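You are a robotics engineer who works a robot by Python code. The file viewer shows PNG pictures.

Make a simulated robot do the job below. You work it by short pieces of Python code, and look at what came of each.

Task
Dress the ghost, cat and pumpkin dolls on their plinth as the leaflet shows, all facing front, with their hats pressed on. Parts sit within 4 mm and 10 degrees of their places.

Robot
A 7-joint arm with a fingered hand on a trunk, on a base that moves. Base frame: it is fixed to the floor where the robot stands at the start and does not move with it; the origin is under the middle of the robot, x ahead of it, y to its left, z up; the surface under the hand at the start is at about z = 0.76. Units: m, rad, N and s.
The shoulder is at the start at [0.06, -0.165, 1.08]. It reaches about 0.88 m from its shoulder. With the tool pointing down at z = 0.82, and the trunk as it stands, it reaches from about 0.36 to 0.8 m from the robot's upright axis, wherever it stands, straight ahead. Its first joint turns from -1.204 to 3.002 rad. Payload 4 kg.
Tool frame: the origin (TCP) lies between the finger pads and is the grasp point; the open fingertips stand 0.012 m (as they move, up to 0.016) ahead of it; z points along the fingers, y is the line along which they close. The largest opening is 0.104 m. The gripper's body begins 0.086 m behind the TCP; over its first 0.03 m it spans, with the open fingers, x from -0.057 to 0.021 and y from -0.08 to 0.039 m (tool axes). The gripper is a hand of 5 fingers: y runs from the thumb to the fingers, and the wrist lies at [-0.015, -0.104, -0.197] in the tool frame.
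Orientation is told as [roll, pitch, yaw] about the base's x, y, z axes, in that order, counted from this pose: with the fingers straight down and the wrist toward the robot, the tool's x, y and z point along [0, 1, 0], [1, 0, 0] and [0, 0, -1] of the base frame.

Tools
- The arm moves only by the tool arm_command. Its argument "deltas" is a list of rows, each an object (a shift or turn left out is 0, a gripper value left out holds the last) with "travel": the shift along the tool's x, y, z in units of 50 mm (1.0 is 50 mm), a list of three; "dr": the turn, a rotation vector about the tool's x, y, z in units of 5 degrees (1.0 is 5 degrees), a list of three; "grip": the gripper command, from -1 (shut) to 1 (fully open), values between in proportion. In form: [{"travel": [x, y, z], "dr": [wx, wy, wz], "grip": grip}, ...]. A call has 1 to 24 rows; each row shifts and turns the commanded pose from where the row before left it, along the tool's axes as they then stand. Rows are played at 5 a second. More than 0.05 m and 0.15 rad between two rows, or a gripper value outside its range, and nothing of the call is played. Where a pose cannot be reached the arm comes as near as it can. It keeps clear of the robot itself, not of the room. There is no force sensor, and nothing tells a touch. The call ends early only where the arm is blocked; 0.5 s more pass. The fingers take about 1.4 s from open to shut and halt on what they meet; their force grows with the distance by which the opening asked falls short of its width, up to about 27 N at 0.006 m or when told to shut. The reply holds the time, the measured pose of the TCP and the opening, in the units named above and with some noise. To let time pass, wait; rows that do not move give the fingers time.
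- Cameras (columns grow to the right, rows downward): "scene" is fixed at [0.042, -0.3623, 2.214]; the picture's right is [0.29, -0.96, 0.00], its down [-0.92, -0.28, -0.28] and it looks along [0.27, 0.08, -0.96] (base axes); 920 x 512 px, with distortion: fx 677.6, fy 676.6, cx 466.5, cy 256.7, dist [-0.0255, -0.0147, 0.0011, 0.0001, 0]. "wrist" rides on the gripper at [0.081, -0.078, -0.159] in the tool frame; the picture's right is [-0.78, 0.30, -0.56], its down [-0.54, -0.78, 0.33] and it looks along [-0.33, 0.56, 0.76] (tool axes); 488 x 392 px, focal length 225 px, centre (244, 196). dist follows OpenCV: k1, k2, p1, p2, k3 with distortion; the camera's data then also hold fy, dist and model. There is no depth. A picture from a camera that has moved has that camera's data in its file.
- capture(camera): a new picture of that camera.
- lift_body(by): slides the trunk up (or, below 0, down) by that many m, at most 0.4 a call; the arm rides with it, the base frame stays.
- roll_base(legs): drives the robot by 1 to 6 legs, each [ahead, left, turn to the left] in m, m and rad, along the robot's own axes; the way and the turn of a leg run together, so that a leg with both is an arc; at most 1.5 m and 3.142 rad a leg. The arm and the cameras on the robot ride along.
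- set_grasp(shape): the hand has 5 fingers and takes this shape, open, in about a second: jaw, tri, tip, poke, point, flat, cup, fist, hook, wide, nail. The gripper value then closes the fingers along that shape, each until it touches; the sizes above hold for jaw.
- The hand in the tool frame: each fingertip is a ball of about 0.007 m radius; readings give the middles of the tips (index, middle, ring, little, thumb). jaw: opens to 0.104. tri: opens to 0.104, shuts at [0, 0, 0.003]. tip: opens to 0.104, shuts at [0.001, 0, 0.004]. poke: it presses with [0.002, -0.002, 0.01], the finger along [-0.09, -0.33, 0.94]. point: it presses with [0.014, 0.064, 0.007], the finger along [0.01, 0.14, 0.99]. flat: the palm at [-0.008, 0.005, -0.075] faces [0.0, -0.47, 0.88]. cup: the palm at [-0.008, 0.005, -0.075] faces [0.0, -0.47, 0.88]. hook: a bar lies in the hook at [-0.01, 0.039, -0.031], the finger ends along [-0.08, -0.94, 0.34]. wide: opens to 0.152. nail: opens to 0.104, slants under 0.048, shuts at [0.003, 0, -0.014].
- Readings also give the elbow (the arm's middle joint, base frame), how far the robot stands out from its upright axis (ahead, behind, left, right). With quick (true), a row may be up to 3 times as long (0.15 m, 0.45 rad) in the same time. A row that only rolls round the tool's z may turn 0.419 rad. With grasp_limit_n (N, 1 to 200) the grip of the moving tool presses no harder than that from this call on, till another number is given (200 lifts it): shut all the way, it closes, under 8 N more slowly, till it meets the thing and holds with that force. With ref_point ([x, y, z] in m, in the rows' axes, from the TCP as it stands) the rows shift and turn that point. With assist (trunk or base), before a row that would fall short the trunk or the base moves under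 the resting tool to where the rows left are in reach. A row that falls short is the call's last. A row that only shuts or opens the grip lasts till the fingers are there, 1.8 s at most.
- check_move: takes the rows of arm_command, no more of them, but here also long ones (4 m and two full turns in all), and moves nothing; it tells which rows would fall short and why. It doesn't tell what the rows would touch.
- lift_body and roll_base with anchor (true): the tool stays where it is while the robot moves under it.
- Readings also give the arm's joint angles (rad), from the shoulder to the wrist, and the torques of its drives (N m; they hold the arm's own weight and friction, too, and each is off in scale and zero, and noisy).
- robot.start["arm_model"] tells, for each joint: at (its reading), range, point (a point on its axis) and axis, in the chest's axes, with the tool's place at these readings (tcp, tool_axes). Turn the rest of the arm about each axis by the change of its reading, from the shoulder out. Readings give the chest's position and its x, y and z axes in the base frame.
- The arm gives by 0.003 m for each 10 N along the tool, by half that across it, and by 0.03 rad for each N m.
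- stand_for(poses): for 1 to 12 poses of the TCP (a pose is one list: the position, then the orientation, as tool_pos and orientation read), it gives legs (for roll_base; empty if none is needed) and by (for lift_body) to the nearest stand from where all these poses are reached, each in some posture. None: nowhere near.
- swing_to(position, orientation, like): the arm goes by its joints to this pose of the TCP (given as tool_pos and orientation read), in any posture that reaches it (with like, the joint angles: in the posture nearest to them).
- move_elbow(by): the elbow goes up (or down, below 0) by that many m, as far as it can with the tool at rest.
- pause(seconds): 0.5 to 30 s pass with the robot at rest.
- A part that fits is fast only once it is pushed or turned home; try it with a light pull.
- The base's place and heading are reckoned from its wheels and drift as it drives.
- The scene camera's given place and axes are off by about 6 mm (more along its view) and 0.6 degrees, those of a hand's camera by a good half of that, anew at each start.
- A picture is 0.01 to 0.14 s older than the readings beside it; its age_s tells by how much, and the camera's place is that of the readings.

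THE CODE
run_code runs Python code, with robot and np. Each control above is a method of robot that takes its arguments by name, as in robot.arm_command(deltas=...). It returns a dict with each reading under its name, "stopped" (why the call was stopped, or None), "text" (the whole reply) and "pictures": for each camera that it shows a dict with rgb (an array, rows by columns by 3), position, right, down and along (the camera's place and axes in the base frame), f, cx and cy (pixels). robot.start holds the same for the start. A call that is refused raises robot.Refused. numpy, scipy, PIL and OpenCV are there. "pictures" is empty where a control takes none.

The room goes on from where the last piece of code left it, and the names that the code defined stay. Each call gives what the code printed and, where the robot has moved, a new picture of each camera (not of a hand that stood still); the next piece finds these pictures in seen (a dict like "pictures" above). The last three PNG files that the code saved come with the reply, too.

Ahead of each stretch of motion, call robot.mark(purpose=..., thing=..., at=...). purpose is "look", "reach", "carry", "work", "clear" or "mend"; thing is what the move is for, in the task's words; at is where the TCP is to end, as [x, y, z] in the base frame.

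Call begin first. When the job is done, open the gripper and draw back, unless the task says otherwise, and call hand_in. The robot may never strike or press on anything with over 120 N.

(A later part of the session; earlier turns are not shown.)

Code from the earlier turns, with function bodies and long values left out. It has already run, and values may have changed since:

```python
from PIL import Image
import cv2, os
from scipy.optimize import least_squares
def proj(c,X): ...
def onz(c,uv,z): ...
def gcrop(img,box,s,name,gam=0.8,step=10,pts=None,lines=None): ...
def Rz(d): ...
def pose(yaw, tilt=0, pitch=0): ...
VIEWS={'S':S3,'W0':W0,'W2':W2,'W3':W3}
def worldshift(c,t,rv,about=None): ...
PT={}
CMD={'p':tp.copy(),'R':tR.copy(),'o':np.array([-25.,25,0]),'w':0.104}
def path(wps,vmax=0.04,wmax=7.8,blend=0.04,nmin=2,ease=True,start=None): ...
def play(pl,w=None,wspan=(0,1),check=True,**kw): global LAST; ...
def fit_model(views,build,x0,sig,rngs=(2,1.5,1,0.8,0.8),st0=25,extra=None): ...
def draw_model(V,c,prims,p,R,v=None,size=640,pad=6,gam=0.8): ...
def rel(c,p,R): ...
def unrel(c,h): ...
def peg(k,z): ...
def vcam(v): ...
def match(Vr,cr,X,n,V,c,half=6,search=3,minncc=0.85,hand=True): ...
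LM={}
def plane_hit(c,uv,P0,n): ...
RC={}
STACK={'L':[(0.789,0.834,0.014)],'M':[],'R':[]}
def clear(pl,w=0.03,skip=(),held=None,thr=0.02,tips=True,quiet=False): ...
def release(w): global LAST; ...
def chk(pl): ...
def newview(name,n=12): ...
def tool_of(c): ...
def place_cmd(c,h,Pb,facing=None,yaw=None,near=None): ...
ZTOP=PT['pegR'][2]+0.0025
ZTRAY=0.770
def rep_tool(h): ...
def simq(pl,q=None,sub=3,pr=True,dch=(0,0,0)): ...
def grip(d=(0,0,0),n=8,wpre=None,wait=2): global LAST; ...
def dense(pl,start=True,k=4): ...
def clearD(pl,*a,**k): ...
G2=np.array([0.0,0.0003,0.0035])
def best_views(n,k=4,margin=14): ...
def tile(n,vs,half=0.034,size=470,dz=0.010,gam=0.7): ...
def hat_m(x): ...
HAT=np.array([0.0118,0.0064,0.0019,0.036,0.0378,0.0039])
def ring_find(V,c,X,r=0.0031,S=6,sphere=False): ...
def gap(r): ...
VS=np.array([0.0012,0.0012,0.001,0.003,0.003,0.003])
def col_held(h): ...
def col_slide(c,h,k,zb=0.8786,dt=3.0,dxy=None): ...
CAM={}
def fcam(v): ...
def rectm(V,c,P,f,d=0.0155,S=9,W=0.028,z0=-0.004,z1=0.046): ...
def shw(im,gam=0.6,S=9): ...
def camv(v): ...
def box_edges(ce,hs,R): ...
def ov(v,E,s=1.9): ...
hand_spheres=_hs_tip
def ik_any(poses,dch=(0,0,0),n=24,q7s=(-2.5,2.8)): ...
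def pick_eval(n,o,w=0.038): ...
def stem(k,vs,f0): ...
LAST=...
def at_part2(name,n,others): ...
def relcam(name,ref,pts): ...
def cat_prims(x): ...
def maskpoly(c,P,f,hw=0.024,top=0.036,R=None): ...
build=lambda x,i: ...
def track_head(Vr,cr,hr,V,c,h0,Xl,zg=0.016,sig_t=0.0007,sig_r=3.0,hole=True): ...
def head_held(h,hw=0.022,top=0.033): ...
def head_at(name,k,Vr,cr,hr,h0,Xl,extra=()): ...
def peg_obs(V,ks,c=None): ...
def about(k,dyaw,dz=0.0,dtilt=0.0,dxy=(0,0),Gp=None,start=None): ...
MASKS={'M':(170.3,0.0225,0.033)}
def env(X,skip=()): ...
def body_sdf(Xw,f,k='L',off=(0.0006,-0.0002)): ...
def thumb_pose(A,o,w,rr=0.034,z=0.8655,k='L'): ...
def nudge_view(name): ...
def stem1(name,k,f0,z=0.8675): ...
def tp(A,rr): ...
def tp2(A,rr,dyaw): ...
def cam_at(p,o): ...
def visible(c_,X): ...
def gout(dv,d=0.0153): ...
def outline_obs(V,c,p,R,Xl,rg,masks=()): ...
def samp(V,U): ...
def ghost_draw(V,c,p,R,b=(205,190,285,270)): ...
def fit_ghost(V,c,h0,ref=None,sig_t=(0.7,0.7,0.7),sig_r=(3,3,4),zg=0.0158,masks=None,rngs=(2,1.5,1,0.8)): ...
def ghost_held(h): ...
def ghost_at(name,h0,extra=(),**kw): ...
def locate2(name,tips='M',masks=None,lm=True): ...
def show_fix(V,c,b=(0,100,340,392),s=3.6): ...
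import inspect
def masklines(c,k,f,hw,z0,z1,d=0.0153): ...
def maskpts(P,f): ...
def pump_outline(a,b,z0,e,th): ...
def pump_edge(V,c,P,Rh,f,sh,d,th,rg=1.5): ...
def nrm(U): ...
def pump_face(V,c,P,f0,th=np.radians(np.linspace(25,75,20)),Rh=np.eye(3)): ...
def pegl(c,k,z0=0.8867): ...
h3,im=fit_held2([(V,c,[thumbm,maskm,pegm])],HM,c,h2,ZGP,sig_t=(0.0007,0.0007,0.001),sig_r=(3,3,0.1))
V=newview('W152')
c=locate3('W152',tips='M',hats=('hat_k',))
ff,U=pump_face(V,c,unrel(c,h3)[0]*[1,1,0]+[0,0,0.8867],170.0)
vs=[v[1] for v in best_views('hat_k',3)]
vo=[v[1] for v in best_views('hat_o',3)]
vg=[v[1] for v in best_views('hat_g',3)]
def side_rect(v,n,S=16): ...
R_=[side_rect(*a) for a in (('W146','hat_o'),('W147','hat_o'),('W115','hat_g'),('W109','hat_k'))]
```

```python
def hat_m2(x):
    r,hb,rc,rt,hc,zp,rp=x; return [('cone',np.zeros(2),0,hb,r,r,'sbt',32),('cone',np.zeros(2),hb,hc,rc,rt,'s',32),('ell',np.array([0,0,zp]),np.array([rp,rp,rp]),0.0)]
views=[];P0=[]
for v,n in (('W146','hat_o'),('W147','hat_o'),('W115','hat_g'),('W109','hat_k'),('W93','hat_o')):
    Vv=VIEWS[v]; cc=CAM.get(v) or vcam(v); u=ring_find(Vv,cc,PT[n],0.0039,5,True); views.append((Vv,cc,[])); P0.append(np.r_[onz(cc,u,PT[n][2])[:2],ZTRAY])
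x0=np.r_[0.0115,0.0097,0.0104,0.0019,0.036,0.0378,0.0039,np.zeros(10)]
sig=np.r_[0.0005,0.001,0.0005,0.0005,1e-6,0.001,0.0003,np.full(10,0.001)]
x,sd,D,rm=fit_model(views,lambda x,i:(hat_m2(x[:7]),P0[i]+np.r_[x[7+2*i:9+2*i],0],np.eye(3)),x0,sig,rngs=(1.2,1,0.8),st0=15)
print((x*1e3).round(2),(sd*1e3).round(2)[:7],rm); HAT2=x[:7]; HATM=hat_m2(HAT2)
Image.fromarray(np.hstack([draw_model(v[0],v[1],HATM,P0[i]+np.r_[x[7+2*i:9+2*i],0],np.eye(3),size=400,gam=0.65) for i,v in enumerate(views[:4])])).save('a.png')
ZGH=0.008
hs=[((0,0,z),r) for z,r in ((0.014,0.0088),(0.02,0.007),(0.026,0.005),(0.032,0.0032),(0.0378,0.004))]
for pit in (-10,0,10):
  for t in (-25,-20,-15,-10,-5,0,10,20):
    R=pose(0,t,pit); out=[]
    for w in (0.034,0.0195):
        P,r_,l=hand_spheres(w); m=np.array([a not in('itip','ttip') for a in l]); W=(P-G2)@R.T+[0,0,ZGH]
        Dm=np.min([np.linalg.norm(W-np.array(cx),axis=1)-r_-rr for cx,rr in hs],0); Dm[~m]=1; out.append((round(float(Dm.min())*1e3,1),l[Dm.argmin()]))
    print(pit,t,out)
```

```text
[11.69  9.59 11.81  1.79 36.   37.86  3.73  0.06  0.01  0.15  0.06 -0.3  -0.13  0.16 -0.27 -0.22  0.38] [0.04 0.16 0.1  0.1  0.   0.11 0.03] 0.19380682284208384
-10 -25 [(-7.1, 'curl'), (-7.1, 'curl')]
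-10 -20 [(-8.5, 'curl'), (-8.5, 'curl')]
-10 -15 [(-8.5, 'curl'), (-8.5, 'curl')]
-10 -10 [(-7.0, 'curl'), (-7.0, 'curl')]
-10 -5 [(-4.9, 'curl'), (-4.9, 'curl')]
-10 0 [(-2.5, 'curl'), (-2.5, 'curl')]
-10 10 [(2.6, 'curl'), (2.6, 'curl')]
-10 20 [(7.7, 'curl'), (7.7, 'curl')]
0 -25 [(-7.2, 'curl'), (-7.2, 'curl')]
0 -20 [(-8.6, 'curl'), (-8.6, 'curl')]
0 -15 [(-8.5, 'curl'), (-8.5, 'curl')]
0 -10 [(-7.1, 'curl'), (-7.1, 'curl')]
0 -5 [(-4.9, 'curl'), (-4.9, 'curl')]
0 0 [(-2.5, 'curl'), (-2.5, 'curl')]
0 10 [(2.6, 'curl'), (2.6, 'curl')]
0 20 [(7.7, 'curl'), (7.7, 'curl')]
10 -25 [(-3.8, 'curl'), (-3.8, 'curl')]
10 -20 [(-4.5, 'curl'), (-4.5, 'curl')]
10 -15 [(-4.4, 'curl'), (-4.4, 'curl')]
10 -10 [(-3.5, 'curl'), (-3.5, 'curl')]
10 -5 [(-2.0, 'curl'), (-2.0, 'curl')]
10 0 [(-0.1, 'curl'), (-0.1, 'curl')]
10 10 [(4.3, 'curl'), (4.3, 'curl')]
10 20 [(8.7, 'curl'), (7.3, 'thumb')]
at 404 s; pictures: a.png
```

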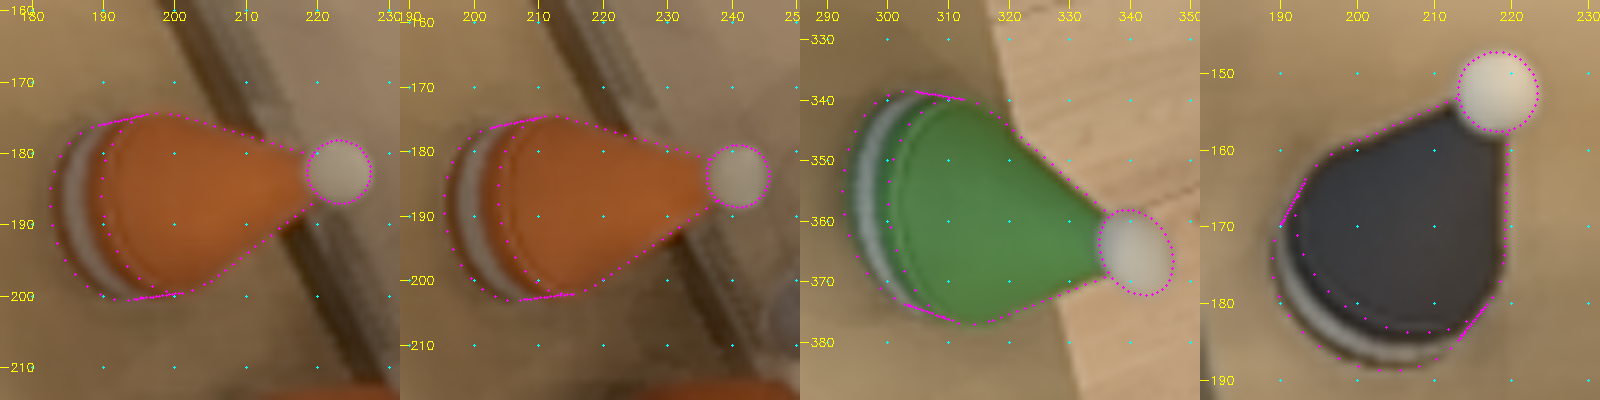

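```python
def scanh(X,skip,yaws,tilts,dzs,w=0.034,pit=0):
    for t in tilts:
        row=[]
        ps=[(np.array(X)-pose(y,t,pit)@G2+[0,0,dz],(y,t,pit)) for y in yaws for dz in (dzs[0],dzs[-1])]
        mg,Q=ik_any(ps,n=20); mg=mg.reshape(-1,2).min(1); Q=Q[::2]
        for y,m,q in zip(yaws,mg,Q):
            o=(y,t,pit); cl=clear([(np.array(X)-pose(*o)@G2+[0,0,dz],o) for dz in dzs],w,skip=skip,thr=0.03,quiet=True)
            print('  t%3d y%5d  mg %.2f q7 %.2f'%(t,y,m,q[6]),[(a,b,c_) for a,b,c_,_ in cl[:3]])
for n in ('hat_k','hat_o','hat_g'):
    print(n); scanh(np.r_[PT[n][:2],ZTRAY+ZGH],(n,'table'),range(-100,121,20),(16,),(0,0.02,0.04,0.06))
for k in 'RML':
    print(k); scanh(peg(k,0.916+ZGH),('doll'+k,'peg'+k),(-110,-100,-90,-80,60,70,80,90,100),(16,),(0,0.025,0.05))
```

```text
hat_k
  t 16 y -100  mg -1.00 q7 1.87 [(5, 'box', 'ttip'), (9, 'leaflet', 'cam')]
  t 16 y  -80  mg 0.20 q7 2.30 [(13, 'box', 'ttip'), (16, 'dollR', 'wrist'), (16, 'pegR', 'wrist')]
  t 16 y  -60  mg 0.47 q7 2.18 [(22, 'box', 'ttip'), (28, 'maskR', 'wrist'), (29, 'dollR', 'wrist')]
  t 16 y  -40  mg 0.56 q7 1.79 [(30, 'box', 'ttip')]
  t 16 y  -20  mg 0.59 q7 1.40 []
  t 16 y    0  mg 0.56 q7 0.84 [(25, 'box', 'itip'), (25, 'leaflet', 'index')]
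  t 16 y   20  mg 0.59 q7 -0.01 [(14, 'leaflet', 'index'), (16, 'box', 'itip')]
  t 16 y   40  mg 0.70 q7 -0.59 [(1, 'leaflet', 'index'), (4, 'box', 'index')]
  t 16 y   60  mg 0.73 q7 -0.97 [(-6, 'box', 'index'), (-3, 'leaflet', 'index')]
  t 16 y   80  mg 0.64 q7 -1.33 [(-9, 'box', 'index'), (-2, 'leaflet', 'index')]
  t 16 y  100  mg 0.42 q7 -1.65 [(-14, 'leaflet', 'palm'), (-12, 'box', 'curl')]
  t 16 y  120  mg 0.22 q7 -1.97 [(-28, 'box', 'curl'), (-22, 'leaflet', 'palm')]
hat_o
  t 16 y -100  mg -1.00 q7 -2.97 [(-32, 'wall', 'cam'), (10, 'leaflet', 'wrist')]
  t 16 y  -80  mg 0.27 q7 1.52 [(-3, 'wall', 'cam')]
  t 16 y  -60  mg 0.46 q7 1.45 [(20, 'wall', 'index')]
  t 16 y  -40  mg 0.46 q7 0.79 [(8, 'wall', 'index')]
  t 16 y  -20  mg 0.29 q7 0.35 [(-1, 'wall', 'index')]
  t 16 y    0  mg -1.00 q7 -0.52 [(-6, 'wall', 'index')]
  t 16 y   20  mg -1.00 q7 -1.06 [(-13, 'wall', 'curl')]
  t 16 y   40  mg -1.00 q7 -1.09 [(-30, 'wall', 'curl')]
  t 16 y   60  mg -1.00 q7 -2.93 [(-40, 'wall', 'palm')]
  t 16 y   80  mg -1.00 q7 -1.75 [(-53, 'wall', 'wrist')]
  t 16 y  100  mg -1.00 q7 -2.00 [(-90, 'wall', 'wrist')]
  t 16 y  120  mg -1.00 q7 -2.31 [(-118, 'wall', 'wrist')]
hat_g
  t 16 y -100  mg -1.00 q7 2.08 []
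  t 16 y  -80  mg 0.13 q7 2.55 []
  t 16 y  -60  mg 0.02 q7 2.43 []
  t 16 y  -40  mg -0.05 q7 2.33 []
  t 16 y  -20  mg -0.07 q7 2.30 []
  t 16 y    0  mg -1.00 q7 -0.48 []
  t 16 y   20  mg -1.00 q7 -1.64 []
  t 16 y   40  mg -1.00 q7 1.90 []
  t 16 y   60  mg 0.33 q7 -1.48 []
  t 16 y   80  mg 0.41 q7 -1.75 []
  t 16 y  100  mg 0.40 q7 -2.01 []
  t 16 y  120  mg 0.32 q7 -2.23 []
R
  t 16 y -110  mg 0.31 q7 -2.55 [(4, 'maskR', 'itip')]
  t 16 y -100  mg 0.33 q7 -2.63 [(7, 'maskR', 'ttip')]
  t 16 y  -90  mg 0.24 q7 -2.71 [(3, 'maskR', 'ttip')]
  t 16 y  -80  mg 0.16 q7 -2.79 [(-1, 'maskR', 'ttip')]
  t 16 y   60  mg 0.38 q7 -0.16 [(-2, 'maskR', 'ttip')]
  t 16 y   70  mg 0.46 q7 -0.36 [(2, 'maskR', 'ttip')]
  t 16 y   80  mg 0.53 q7 -0.54 [(6, 'maskR', 'ttip')]
  t 16 y   90  mg 0.60 q7 -0.69 [(2, 'maskR', 'itip')]
  t 16 y  100  mg 0.66 q7 -0.88 [(-2, 'maskR', 'itip')]
M
  t 16 y -110  mg 0.26 q7 -2.59 [(5, 'maskM', 'itip')]
  t 16 y -100  mg 0.29 q7 -2.68 [(7, 'maskM', 'ttip')]
  t 16 y  -90  mg 0.21 q7 -2.76 [(3, 'maskM', 'ttip')]
  t 16 y  -80  mg 0.12 q7 -2.84 [(0, 'maskM', 'ttip')]
  t 16 y   60  mg 0.46 q7 0.05 [(-1, 'maskM', 'ttip')]
  t 16 y   70  mg 0.54 q7 -0.12 [(3, 'maskM', 'ttip')]
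  t 16 y   80  mg 0.62 q7 -0.33 [(7, 'maskM', 'ttip')]
  t 16 y   90  mg 0.70 q7 -0.52 [(3, 'maskM', 'itip')]
  t 16 y  100  mg 0.74 q7 -0.72 [(0, 'maskM', 'itip')]
L
  t 16 y -110  mg 0.08 q7 -2.71 [(6, 'maskL', 'itip')]
  t 16 y -100  mg 0.09 q7 -2.80 [(8, 'maskL', 'ttip')]
  t 16 y  -90  mg 0.09 q7 -2.89 [(4, 'maskL', 'ttip')]
  t 16 y  -80  mg -1.00 q7 -2.97 [(0, 'maskL', 'ttip')]
  t 16 y   60  mg 0.64 q7 0.13 [(0, 'maskL', 'ttip')]
  t 16 y   70  mg 0.72 q7 0.01 [(4, 'maskL', 'ttip')]
  t 16 y   80  mg 0.80 q7 -0.20 [(7, 'maskL', 'ttip')]
  t 16 y   90  mg 0.75 q7 -0.43 [(4, 'maskL', 'itip')]
  t 16 y  100  mg 0.69 q7 -0.63 [(0, 'maskL', 'itip')]
at 404 s; pictures: none, as the robot has not moved
```

```python
def hat_clear(pl,Pb,w):
    P,r_,l=hand_spheres(w); out={}
    for p,o in pl:
        W=P@pose(*o).T+p-Pb; rr=np.hypot(W[:,0],W[:,1]); z=W[:,2]
        prof=np.array([(0.0117,z_) for z_ in np.linspace(0,0.0096,6)]+[(0.0117-(z_-0.0096)*0.375,z_) for z_ in np.linspace(0.0096,0.036,20)]+[(0.0038*np.cos(a),0.0378+0.0038*np.sin(a)) for a in np.linspace(-0.5,1.57,8)])
        D=np.hypot(rr[:,None]-prof[:,0],z[:,None]-prof[:,1]).min(1)-r_
        for a,b in zip(l,D): out[a]=min(out.get(a,1),b)
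    return sorted([(round(float(b)*1e3,1),a) for a,b in out.items()])[:4]
oK=np.array([0.,17,0]); XK=np.r_[PT['hat_k'][:2],ZTRAY]; pK=XK+[0,0,ZGH]-pose(*oK)@G2-np.array([-0.002,-0.0003,-0.001]); hovK=pK+[0,0,0.018]
p0=CMD['p'].copy(); o0=CMD['o'].copy()
pl=path([(p0+[0.002,0,0.048],o0+[0,3,0]),((0.50,-0.385,0.955),(-55,-2,0)),(pK+[-0.012,0.003,0.085],(-8,14,0)),(pK+[0,0,0.045],oK),(hovK,oK)],vmax=0.036,blend=0.025)
for p,o in pl: print(p.round(3),o.round(1))
clearD(pl,0.040,skip=('hat_k',),thr=0.03); chk(pl); print(hat_clear(dense(pl)+[(pK+[0,0,z],oK) for z in (0.01,0)],XK,0.036)); q=simq(pl,pr=False); print(q.min(0).round(2),q.max(0).round(2))
```

```text
[ 0.437 -0.305  0.932] [-84.7 -21.5  -0. ]
[ 0.446 -0.314  0.959] [-81.1 -17.6  -0. ]
[ 0.46  -0.332  0.959] [-74.5 -13.5  -0. ]
[ 0.474 -0.35   0.958] [-67.8  -9.6  -0. ]
[ 0.487 -0.368  0.956] [-61.1  -5.6  -0. ]
[ 0.499 -0.383  0.95 ] [-54.1  -2.1  -0. ]
[ 0.509 -0.393  0.94 ] [-46.9   0.7  -0. ]
[ 0.518 -0.4    0.926] [-39.5   3.3   0. ]
[ 0.526 -0.407  0.912] [-32.1   5.8   0. ]
[ 0.535 -0.415  0.899] [-24.8   8.3   0. ]
[ 0.543 -0.422  0.885] [-17.4  10.8   0. ]
[ 0.552 -0.429  0.868] [-10.   13.3   0. ]
[ 0.562 -0.433  0.841] [-2.8 15.9  0. ]
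[ 0.566 -0.434  0.813] [ 0. 17.  0.]
[ 0.566 -0.434  0.8  ] [ 0. 17.  0.]
clearance mm: [(1, 'maskR', 'ttip', 0), (5, 'dollR', 'ttip', 1), (6, 'pegR', 'curl', 0), (19, 'table', 'ttip', 60), (23, 'leaflet', 'itip', 49), (24, 'box', 'itip', 47)]
15 rows: every row is in reach
[(3.6, 'ttip'), (6.4, 'curl'), (8.0, 'itip'), (14.0, 'thumb')]
[ 1.55  0.28 -2.56  1.72  0.1  -1.74  2.09] [ 1.93  0.96 -2.14  2.17  1.78 -0.32  2.76]
at 404 s; pictures: scene, wrist
```

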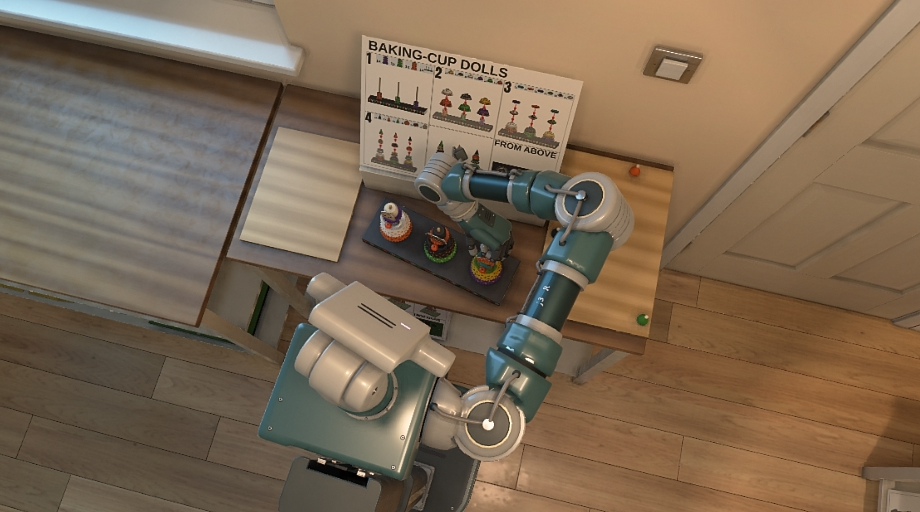

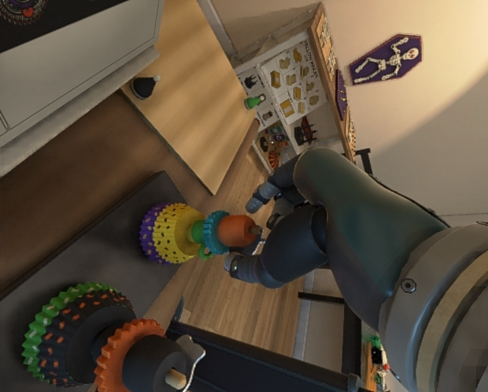

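```python
pl=path([(p0+[0.006,0,0.048],o0+[0,3,0]),((0.50,-0.385,0.955),(-55,-2,0)),(pK+[-0.012,0.003,0.085],(-8,14,0)),(pK+[0,0,0.045],oK),(hovK,oK)],vmax=0.036,blend=0.025)
oRr=np.array([80.3,17,0]); pRr=peg('R',ZTOP+0.012+ZGH)-pose(*oRr)@G2
plc=path([(pK+[-0.004,0,0.04],oK),((0.50,-0.41,0.91),(30,17,0)),(pRr+[0.008,-0.025,0.018],(74,17,0)),(pRr,oRr)],start=(pK,oK),vmax=0.036)
seq=pl[::-1][::2][::-1]+[(pK,oK)]+plc+[(pRr-[0,0,0.024],oRr)]
print(len(seq)); chk(seq); clearD(plc,0.02,skip=('hat_k',),thr=0.03)
q=simq(pl+[(pK,oK)]+plc)
```

```text
23
23 rows: every row is in reach
clearance mm: [(-5, 'dollR', 'ttip', 0), (2, 'maskR', 'ttip', 0), (6, 'pegR', 'ttip', 0), (10, 'box', 'index', 3), (17, 'leaflet', 'index', 3), (18, 'table', 'ttip', 4)]
[ 1.74  0.28 -2.15  1.78  1.78 -1.74  2.75] 0.0
[ 1.81  0.32 -2.14  1.86  1.74 -1.74  2.74] 0.0
[ 1.85  0.37 -2.17  1.94  1.61 -1.7   2.69] 0.0
[ 1.88  0.43 -2.21  2.01  1.46 -1.64  2.64] 0.0
[ 1.91  0.51 -2.26  2.08  1.31 -1.57  2.58] 0.0
[ 1.93  0.58 -2.31  2.13  1.15 -1.49  2.52] 0.0
[ 1.93  0.65 -2.37  2.16  0.98 -1.39  2.45] 0.0
[ 1.92  0.71 -2.42  2.17  0.83 -1.28  2.38] 0.0
[ 1.91  0.78 -2.47  2.16  0.68 -1.15  2.31] 0.0
[ 1.89  0.85 -2.52  2.13  0.55 -0.99  2.24] 0.0
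[ 1.88  0.91 -2.55  2.07  0.44 -0.81  2.16] 0.0
[ 1.84  0.95 -2.56  1.98  0.34 -0.61  2.11] 0.0
[ 1.74  0.96 -2.52  1.85  0.23 -0.41  2.09] 0.0
[ 1.61  0.95 -2.44  1.75  0.14 -0.32  2.1 ] 0.0
[ 1.55  0.95 -2.4   1.72  0.1  -0.32  2.12] 0.0
[ 1.47  0.94 -2.35  1.68  0.05 -0.31  2.14] 0.0
[ 1.55  0.95 -2.4   1.73  0.1  -0.32  2.12] 0.0
[ 1.71  0.97 -2.52  1.81  0.14 -0.28  2.06] 0.0
[ 1.81  1.02 -2.57  1.87  0.37 -0.19  1.74] 0.1
[ 1.87  1.07 -2.57  1.91  1.02 -0.15  0.98] 0.2
[ 1.84  1.15 -2.43  1.94  1.6  -0.26  0.27] 0.1
[ 1.8   1.19 -2.33  1.96  1.81 -0.37 -0.04] 0.0
[ 1.78  1.19 -2.25  1.97  1.94 -0.46 -0.23] 0.0
[ 1.76  1.17 -2.2   1.97  2.02 -0.54 -0.37] 0.0
[ 1.75  1.14 -2.15  1.97  2.09 -0.62 -0.49] 0.0
[ 1.74  1.11 -2.11  1.97  2.14 -0.7  -0.58] 0.0
[ 1.73  1.06 -2.08  1.96  2.18 -0.76 -0.66] 0.0
[ 1.71  1.   -2.06  1.95  2.2  -0.79 -0.72] 0.0
[ 1.69  0.96 -2.06  1.94  2.2  -0.78 -0.74] 0.0
at 404 s; pictures: scene, wrist
```

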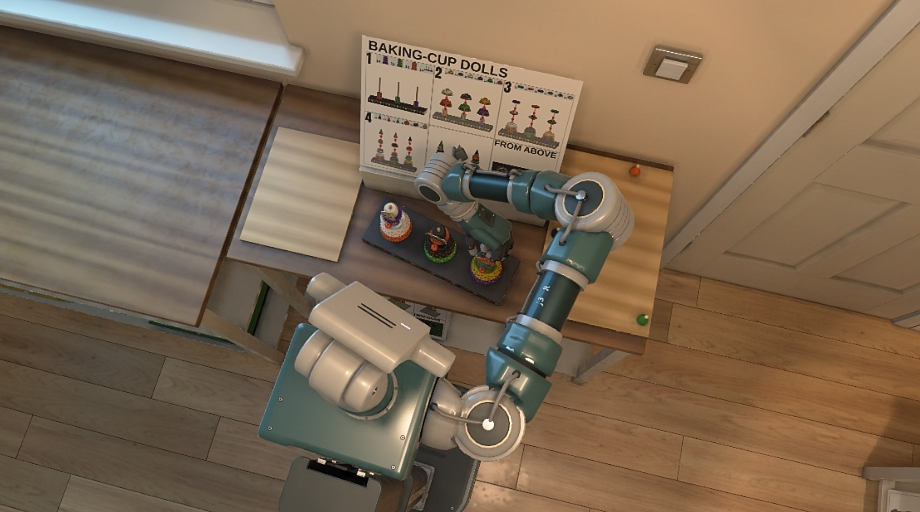

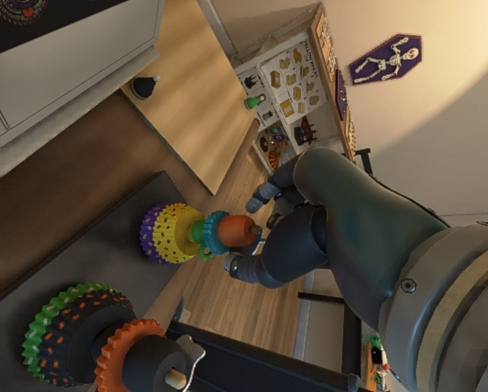

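```python
robot.mark(purpose='reach',thing='black hat',at=[float(x) for x in pK])
clearD(pl,0.040,skip=('hat_k',),thr=0.03)
r=play(pl,w=0.036,wspan=(0.2,0.6))
```

```text
clearance mm: [(1, 'maskR', 'ttip', 0), (5, 'dollR', 'ttip', 1), (6, 'pegR', 'curl', 0), (19, 'table', 'ttip', 60), (23, 'leaflet', 'itip', 49), (24, 'box', 'itip', 47)]
t 407.6 stopped None pos [ 0.5662 -0.4329  0.7988] err mm [-0.1  1.3 -1.5] rot err mrad [-7. 10. -4.] w 0.0377 
  q [1.358, 1.026, -2.11, 1.728, 0.412, -0.382, 1.677] elbow [0.2769, -0.6671, 1.1923] tq [16.38, 1.26, 6.74, 1.85, -0.32, 0.29, 0.07] tips [0.0001, 0.0243, 0.004] [0.0002, -0.0264, 0.0019] trunk [-0.737, 0.173]
at 408 s; pictures: scene, wrist
```

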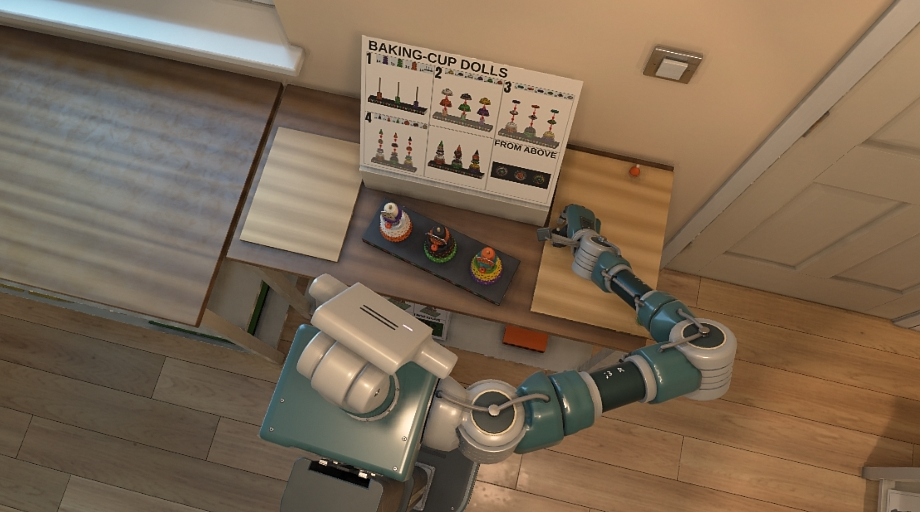

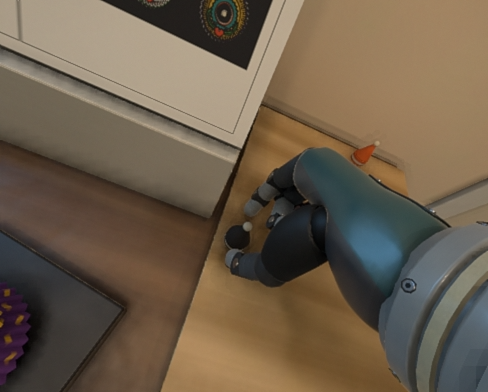

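```python
V=newview('W153'); Image.fromarray(cv2.resize(V['rgb'],None,fx=2,fy=2,interpolation=cv2.INTER_CUBIC)).save('a.png')
c=locate3('W153',tips='',hats=('hat_k',))
gcrop(V['rgbf'],(190,180,300,290),8,'b.png',gam=0.65)
```

```text
edge pts 40 pts 2 [[0.2, 0.1], [-0.0, -0.0]] corr [ -1.    0.8   1.4 -11.5  -0.4   1.4] tool-cmd [-3.4  0.5  1.4]
at 408 s; pictures: a.png, b.png
```

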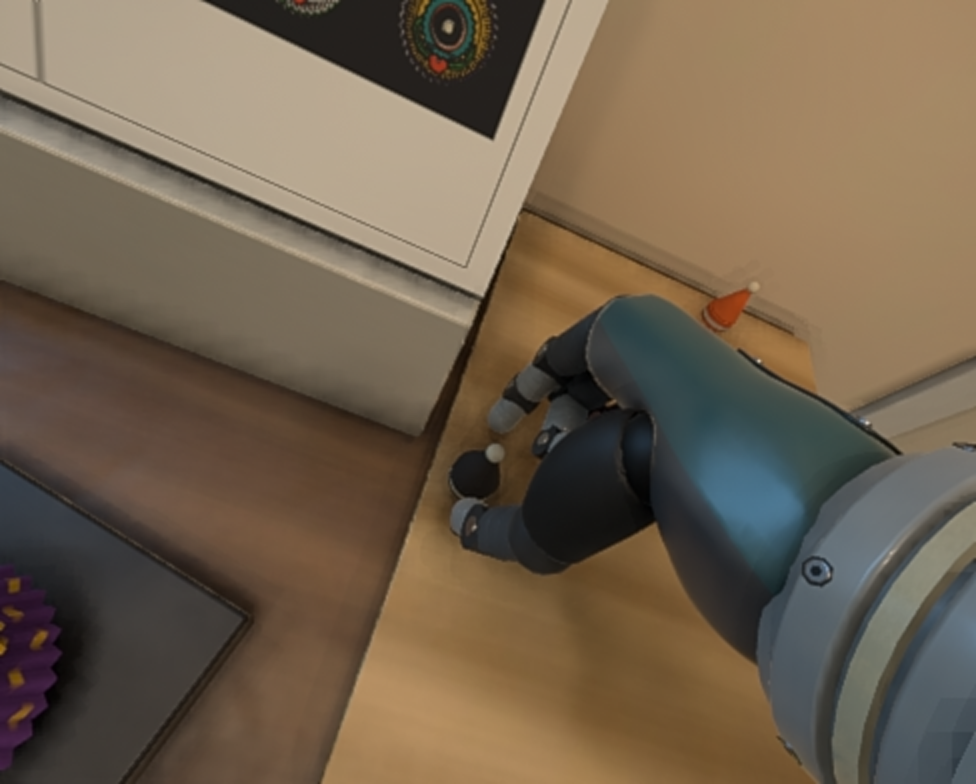

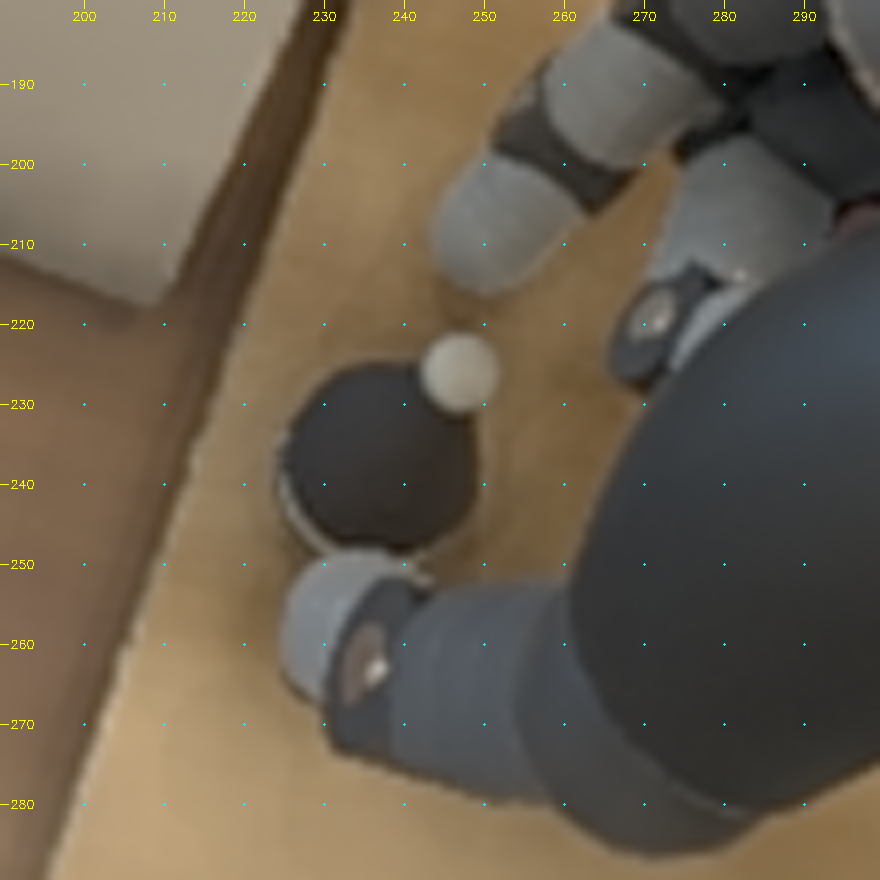

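```python
c=locate3('W153',tips='',hats=('hat_k','hat_o'))
def lmtiles(V,c,name='a.png',pre=('pl','tr','peg','lf','hat')):
    pts={k:proj(c,PT[k]) for k in PT if (PT[k]-c['position'])@c['along']>0.03}
    vis={k:u for k,u in pts.items() if 3<u[0]<485 and 3<u[1]<389 and k.startswith(pre)}
    print({k:u.round(1).tolist() for k,u in vis.items()}); ims=[]
    for k,u in vis.items():
        x0,y0=int(np.clip(u[0]-12,0,463)),int(np.clip(u[1]-12,0,367)); im=gcrop(V['rgbf'],(x0,y0,x0+24,y0+24),12,None,gam=0.6,step=0,pts=[u]); cv2.putText(im,k,(5,20),0,0.6,(255,255,255),2); ims.append(im)
    while len(ims)%5: ims.append(ims[0]*0)
    Image.fromarray(np.vstack([np.hstack(ims[i:i+5]) for i in range(0,len(ims),5)])).save(name)
lmtiles(V,c); print(VS); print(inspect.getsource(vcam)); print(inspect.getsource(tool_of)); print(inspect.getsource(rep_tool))
c0=vcam('W153'); print('vcam tool-cmd',(tool_of(c0)[0]-CMD['p'])*1e3)
```

```text
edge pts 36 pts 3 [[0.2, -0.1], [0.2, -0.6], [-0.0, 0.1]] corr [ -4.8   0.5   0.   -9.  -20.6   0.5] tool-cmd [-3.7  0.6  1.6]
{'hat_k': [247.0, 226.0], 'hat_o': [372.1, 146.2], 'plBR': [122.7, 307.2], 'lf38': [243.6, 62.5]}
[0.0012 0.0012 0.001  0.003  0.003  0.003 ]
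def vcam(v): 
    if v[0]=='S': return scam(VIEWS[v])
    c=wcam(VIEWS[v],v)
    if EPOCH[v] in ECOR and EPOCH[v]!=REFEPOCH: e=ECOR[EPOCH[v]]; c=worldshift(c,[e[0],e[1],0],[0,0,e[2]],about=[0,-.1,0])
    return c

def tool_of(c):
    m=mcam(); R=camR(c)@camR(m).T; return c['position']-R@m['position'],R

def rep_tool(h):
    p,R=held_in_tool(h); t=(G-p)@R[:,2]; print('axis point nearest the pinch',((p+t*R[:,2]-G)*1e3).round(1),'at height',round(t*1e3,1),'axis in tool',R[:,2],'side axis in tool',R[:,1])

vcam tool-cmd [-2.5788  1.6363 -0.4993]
at 408 s; pictures: a.png
```

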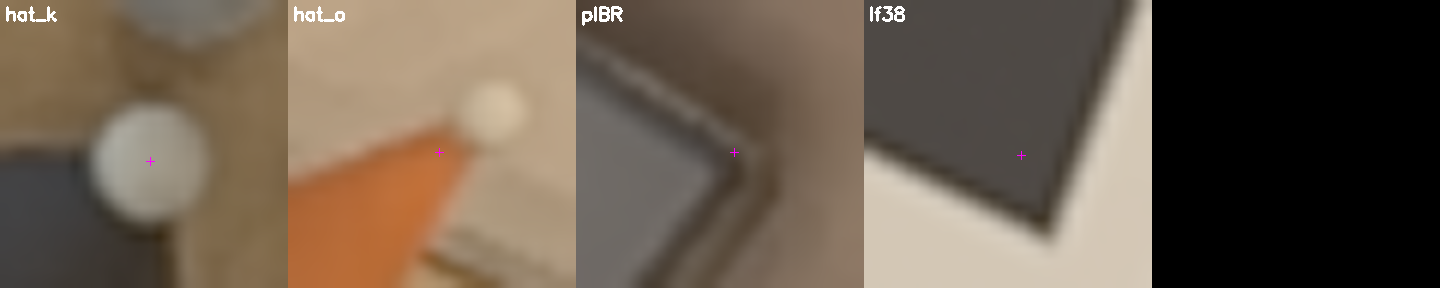

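```python
c0=vcam('W153'); lmtiles(V,c0)
L=[proj(c0,np.linspace(PT[a],PT[b],30)[s]) for a,b,s in (('plFR','plBR',slice(8,30)),('plBR','plBL',slice(0,8)))]
gcrop(V['rgbf'],(0,220,170,392),5,'b.png',gam=0.6,lines=L,step=10)
print(LM['lf38'][:2])
```

```text
{'hat_k': [248.5, 226.8], 'hat_o': [376.8, 143.5], 'plBR': [123.7, 309.1], 'lf38': [243.4, 60.8]}
('W2', array([211., 156.]))
at 408 s; pictures: a.png, b.png
```

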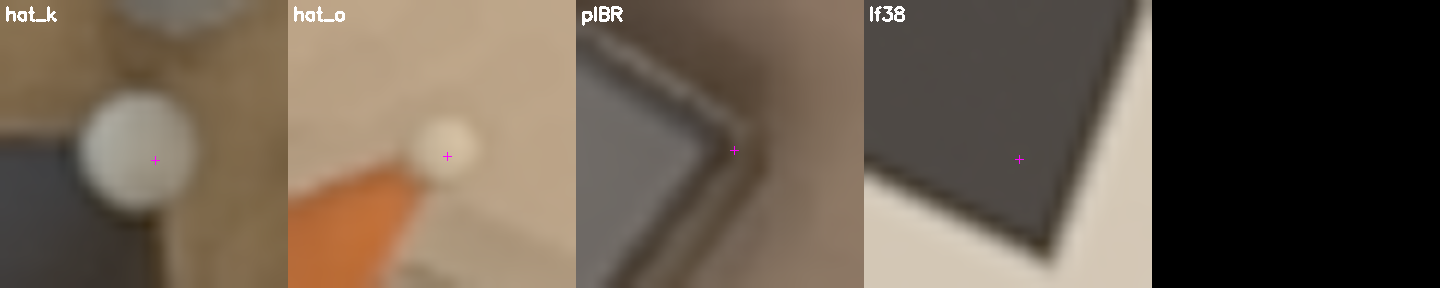

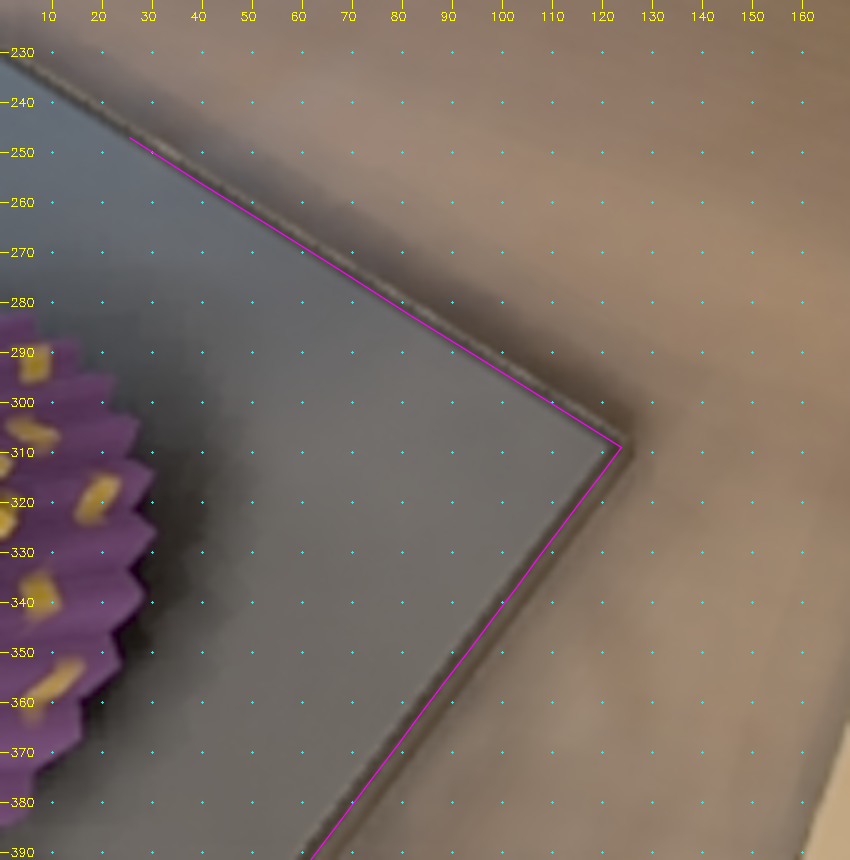

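```python
def fixpts(name,ex):
    c0=vcam(name)
    s=least_squares(lambda y:np.r_[np.concatenate([(proj(worldshift(c0,y[:3]*1e-3,y[3:]*1e-3),P)-u)/s_ for P,u,s_ in ex]),y*1e-3/VS],np.zeros(6)); y=s.x
    c=worldshift(c0,y[:3]*1e-3,y[3:]*1e-3); CAM[name]=c
    print('res',[(proj(c,P)-u).round(1).tolist() for P,u,_ in ex],'corr',y.round(1),'tool-cmd',((tool_of(c)[0]-CMD['p'])*1e3).round(1)); return c
def lmk(V,c,nm):
    rv,uv,n=LM[nm]; cr=RC.setdefault(rv,vcam(rv)); return match(VIEWS[rv],cr,plane_hit(cr,uv,PT[nm],n),n,V,c,search=3,minncc=0.85)
ex=[(PT[n],ring_find(V,c0,PT[n],0.0038,2.5,True),0.3) for n in ('hat_k','hat_o')]+[(PT['plBR'],np.array([123.3,308.9]),0.5),(PT['lf38'],lmk(V,c0,'lf38'),0.3)]
print([e[1] for e in ex]); c=fixpts('W153',ex)
def hat_on_tray(V,c,n,masks):
    P0=np.r_[PT[n][:2],ZTRAY]
    x,sd,D,rm=fit_model([(V,c,masks)],lambda x,i:(HATM,P0+x,np.eye(3)),np.zeros(3),[0.002,0.002,0.0015],rngs=(2,1.2,0.8),st0=15)
    P=P0+x; pt,Rt=tool_of(c); d=P+[0,0,ZGH]-pt-Rt@G2
    print('shift',(x*1e3).round(2),'sd',(sd*1e3).round(2),'along/across/z',(d@Rz(CMD['o'][0])*1e3).round(2)); return P,d,draw_model(V,c,HATM,P,np.eye(3),v=D[0][3],gam=0.65)
P,d,im=hat_on_tray(V,c,'hat_k',[np.array([(222,250),(232,246),(246,249),(262,250),(262,290),(222,290)])]); Image.fromarray(im).save('a.png')
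```

```text
[array([246.7663, 226.1486]), array([376.5241, 142.9289]), array([123.3, 308.9]), array([243.6029,  62.3354])]
res [[1.0, 0.6], [-0.3, 0.6], [0.3, -0.7], [-0.6, -0.5]] corr [ 0.5  0.3  1.3 -4.4  5.  -0.1] tool-cmd [-3.   1.2  0.5]
shift [0.02 0.73 0.92] sd [0.43 0.17 0.86] along/across/z [  1.02  -0.7  -18.59]
at 408 s; pictures: a.png
```

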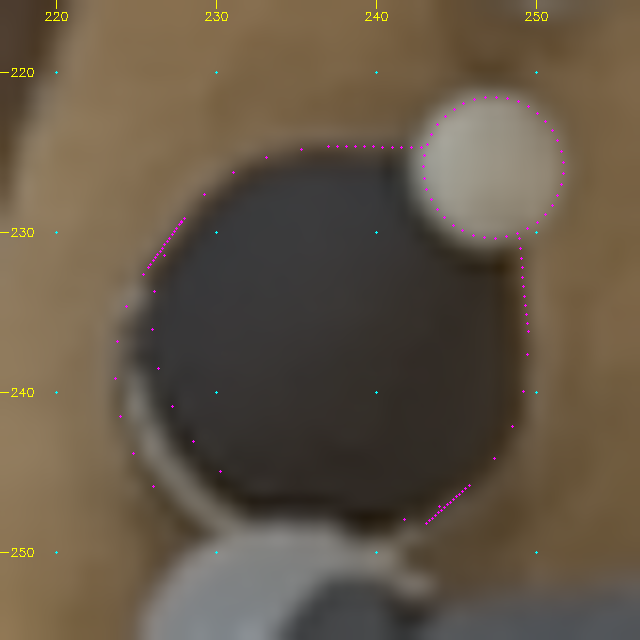

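```python
p0=CMD['p'].copy(); dd=np.array([0.0007,-0.0006,-0.019])
r=play([(p0+dd*[1,1,f],CMD['o'].copy()) for f in (0.4,0.75,0.93,1.0)],w=0.033)
```

```text
t 408.8 stopped None pos [ 0.5646 -0.4355  0.7812] err mm [-2.4 -0.7 -0.1] rot err mrad [-6.  9. -6.] w 0.0324 
  q [1.288, 1.009, -2.068, 1.681, 0.367, -0.365, 1.702] elbow [0.2832, -0.6647, 1.1827] tq [15.07, 1.34, 6.04, 1.77, -0.31, 0.19, 0.03] tips [-0.0003, 0.0243, 0.0045] [0.0001, -0.0235, 0.0025] trunk [-0.737, 0.173]
at 409 s; pictures: scene, wrist
```

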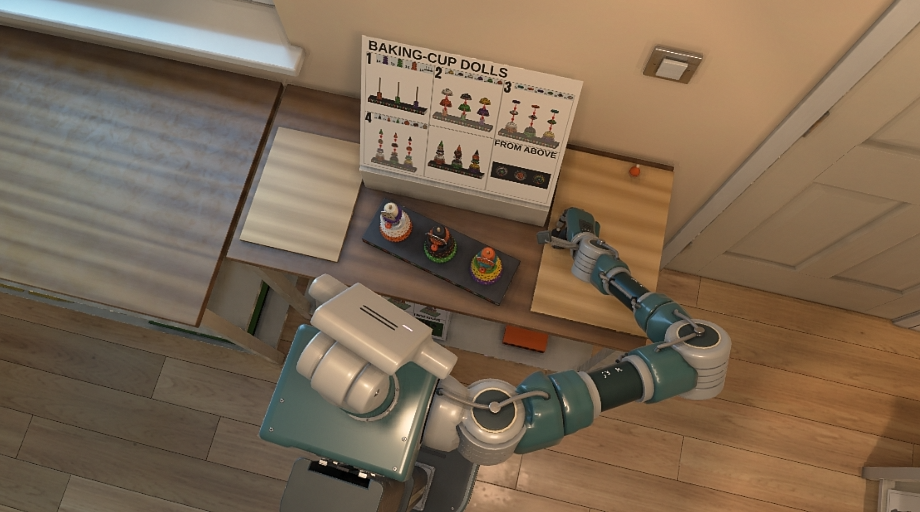

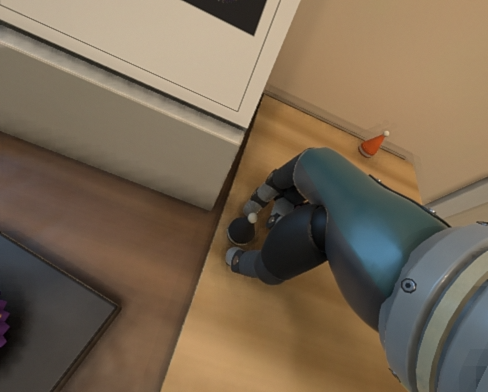

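```python
V=newview('W154'); c0=vcam('W154')
ex=[(PT[n],ring_find(V,c0,PT[n],0.0038,2.5,True),0.3) for n in ('hat_k','hat_o')]+[(PT['lf38'],lmk(V,c0,'lf38'),0.3)]
c=relcam('W154','W153',[((123,309),PT['plBR'][2]),((247,226),0.8078),((208,217),0.765),((263,106),0.770),((20,319),0.81),((16,355),0.81)]); print('tool-cmd',(tool_of(c)[0]-CMD['p'])*1e3)
P,d,im=hat_on_tray(V,c,'hat_k',[np.array([(222,248),(232,243),(246,246),(262,247),(262,290),(222,290)])])
Image.fromarray(np.hstack([im,gcrop(V['rgbf'],(210,195,290,275),8,None,gam=0.6)])).save('a.png')
```

```text
relcam 3 [-1.3  1.1  0.9  1.3 -0.8 -5.6] 0.34
tool-cmd [-3.9365 -0.4314  1.6777]
shift [-0.35  0.29  0.39] sd [0.44 0.16 0.8 ] along/across/z [ 0.92  1.05 -1.27]
at 409 s; pictures: a.png
```

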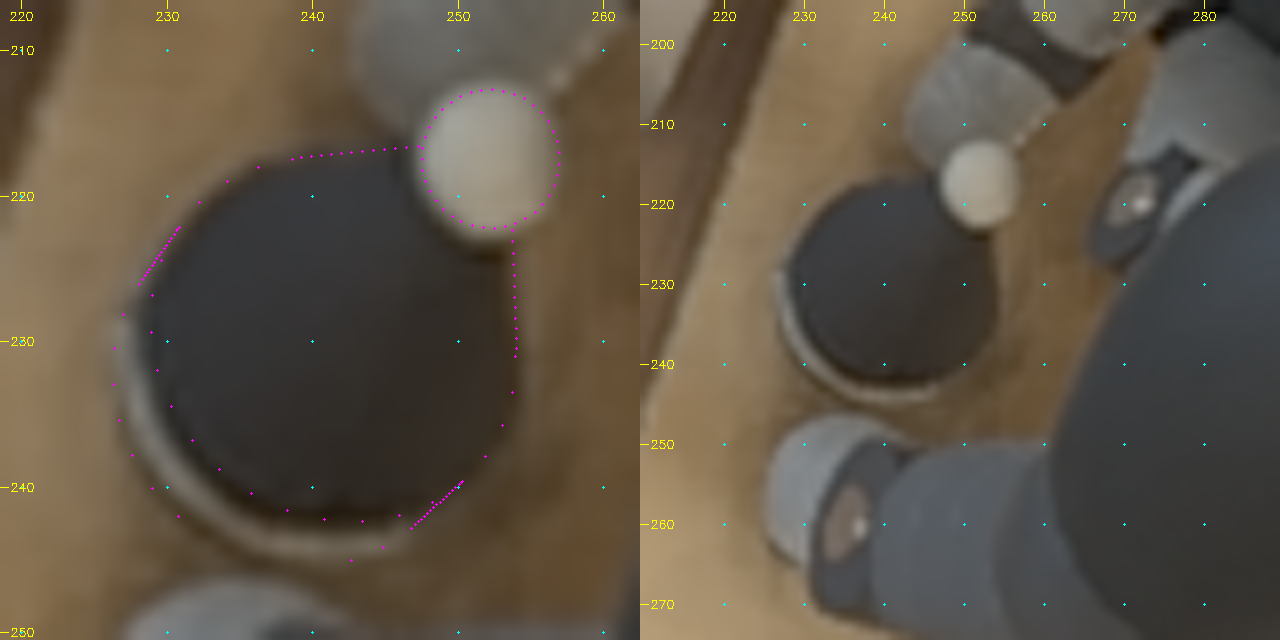

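```python
hK0=rel(c,P,np.eye(3)); cK0=c; VK0=V
r=grip((0.0004,0.0011,-0.0007),4)
```

```text
t 410.0 stopped None pos [ 0.5679 -0.4343  0.7822] err mm [ 0.5 -0.6  1.6] rot err mrad [-5.  3. -8.] w 0.0177 
  q [1.276, 1.009, -2.054, 1.677, 0.353, -0.365, 1.707] elbow [0.2812, -0.6613, 1.1789] tq [13.47, 1.45, 3.87, 2.22, 0.03, 0.21, -0.12] tips [0.0, 0.0167, 0.0042] [0.0004, -0.0169, 0.0028] trunk [-0.737, 0.173]
at 410 s; pictures: scene, wrist
```

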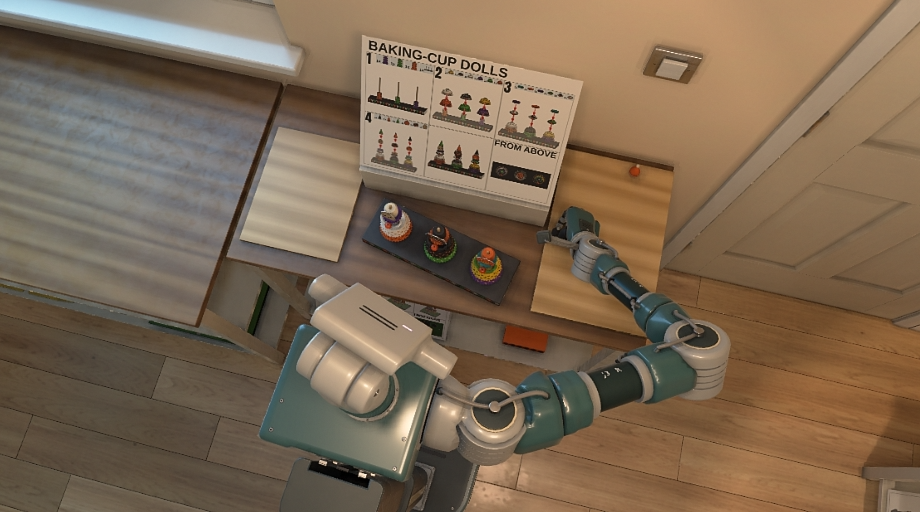

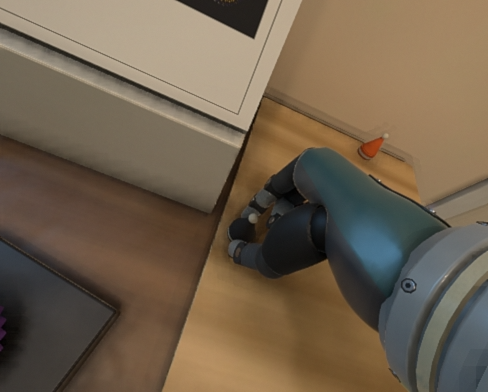

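```python
V=newview('W155')
c=relcam('W155','W154',[((119.5,308),PT['plBR'][2]),((212,209),0.765),((264,94),0.770),((386,133),0.8078),((238,110),0.84),((253,35),0.88),((246,128),0.83)]); print('tool-cmd',(tool_of(c)[0]-CMD['p'])*1e3)
thm=np.array([(222,245),(230,238),(246,240),(262,243),(262,290),(222,290)])
P,d,im=hat_on_tray(V,c,'hat_k',[thm])
Image.fromarray(np.hstack([im,gcrop(V['rgbf'],(210,195,290,275),8,None,gam=0.6)])).save('a.png'); print(LAST['fingertips'],gap(LAST))
```

```text
relcam 7 [ 1.4 -0.6  0.5 -2.4 -2.5  0.2] 0.58
tool-cmd [-1.8877 -0.6357  2.5317]
shift [0.46 1.09 2.84] sd [0.61 0.2  1.09] along/across/z [-0.75  0.96  1.02]
[[0.0, 0.0167, 0.0042], [-0.0093, -0.0043, -0.049], [-0.0251, -0.0081, -0.0577], [-0.0365, -0.008, -0.0631], [0.0004, -0.0169, 0.0028]] 0.0196
at 410 s; pictures: a.png
```

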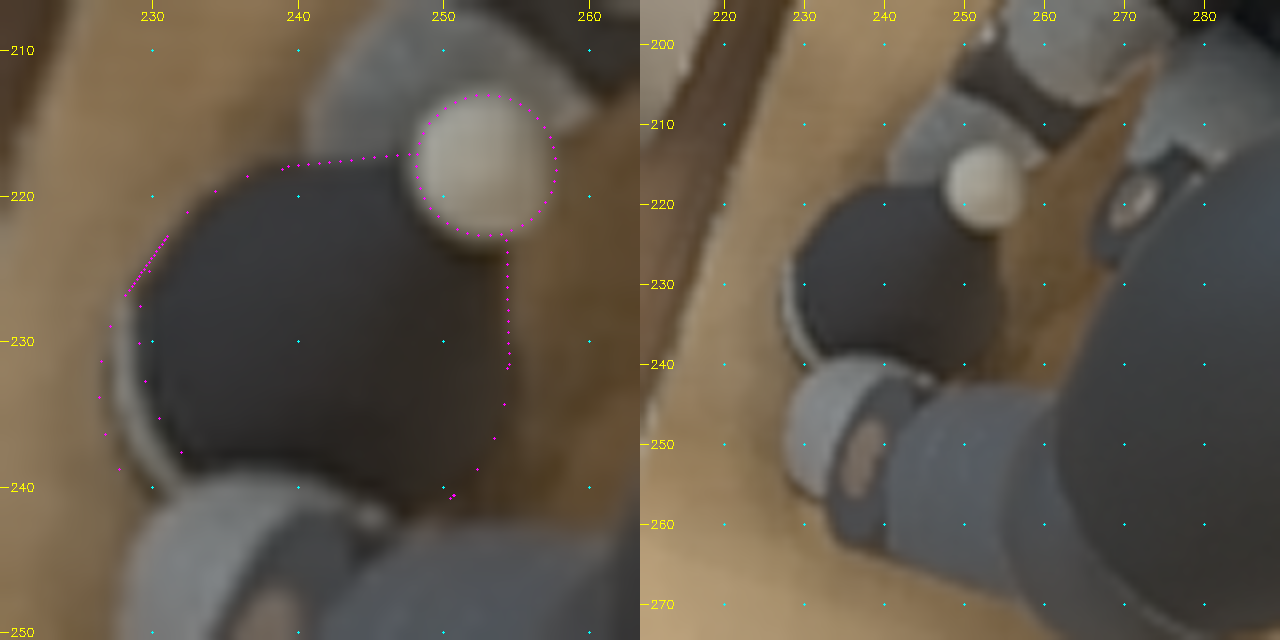

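```python
hK=rel(c,P,np.eye(3)); VrK,crK=V,c
oRr=np.array([80.3,17,0]); pRr,oRr=place_cmd(c,hK,peg('R',ZTOP+0.010),yaw=80.3); print(pRr,oRr)
robot.mark(purpose='carry',thing='black hat',at=[float(x) for x in pRr-[0,0,0.0206]])
p0=CMD['p'].copy()
r=play([(p0+[-0.002*f,0,0.03*f],CMD['o'].copy()) for f in (0.15,0.4,0.75,1.0)])
```

```text
[ 0.4375 -0.3048  0.9469] [80.3    16.4912  0.2727]
t 411.2 stopped None pos [ 0.5643 -0.4329  0.8111] err mm [-1.1  0.8  0.5] rot err mrad [-6.  6. -9.] w 0.0158 
  q [1.422, 1.04, -2.155, 1.765, 0.433, -0.393, 1.681] elbow [0.2772, -0.6697, 1.1986] tq [15.82, 0.47, 6.38, 1.32, -0.15, 0.56, -0.02] tips [0.0, 0.0169, 0.0053] [0.0004, -0.0169, 0.0028] trunk [-0.737, 0.173]
at 411 s; pictures: scene, wrist
```

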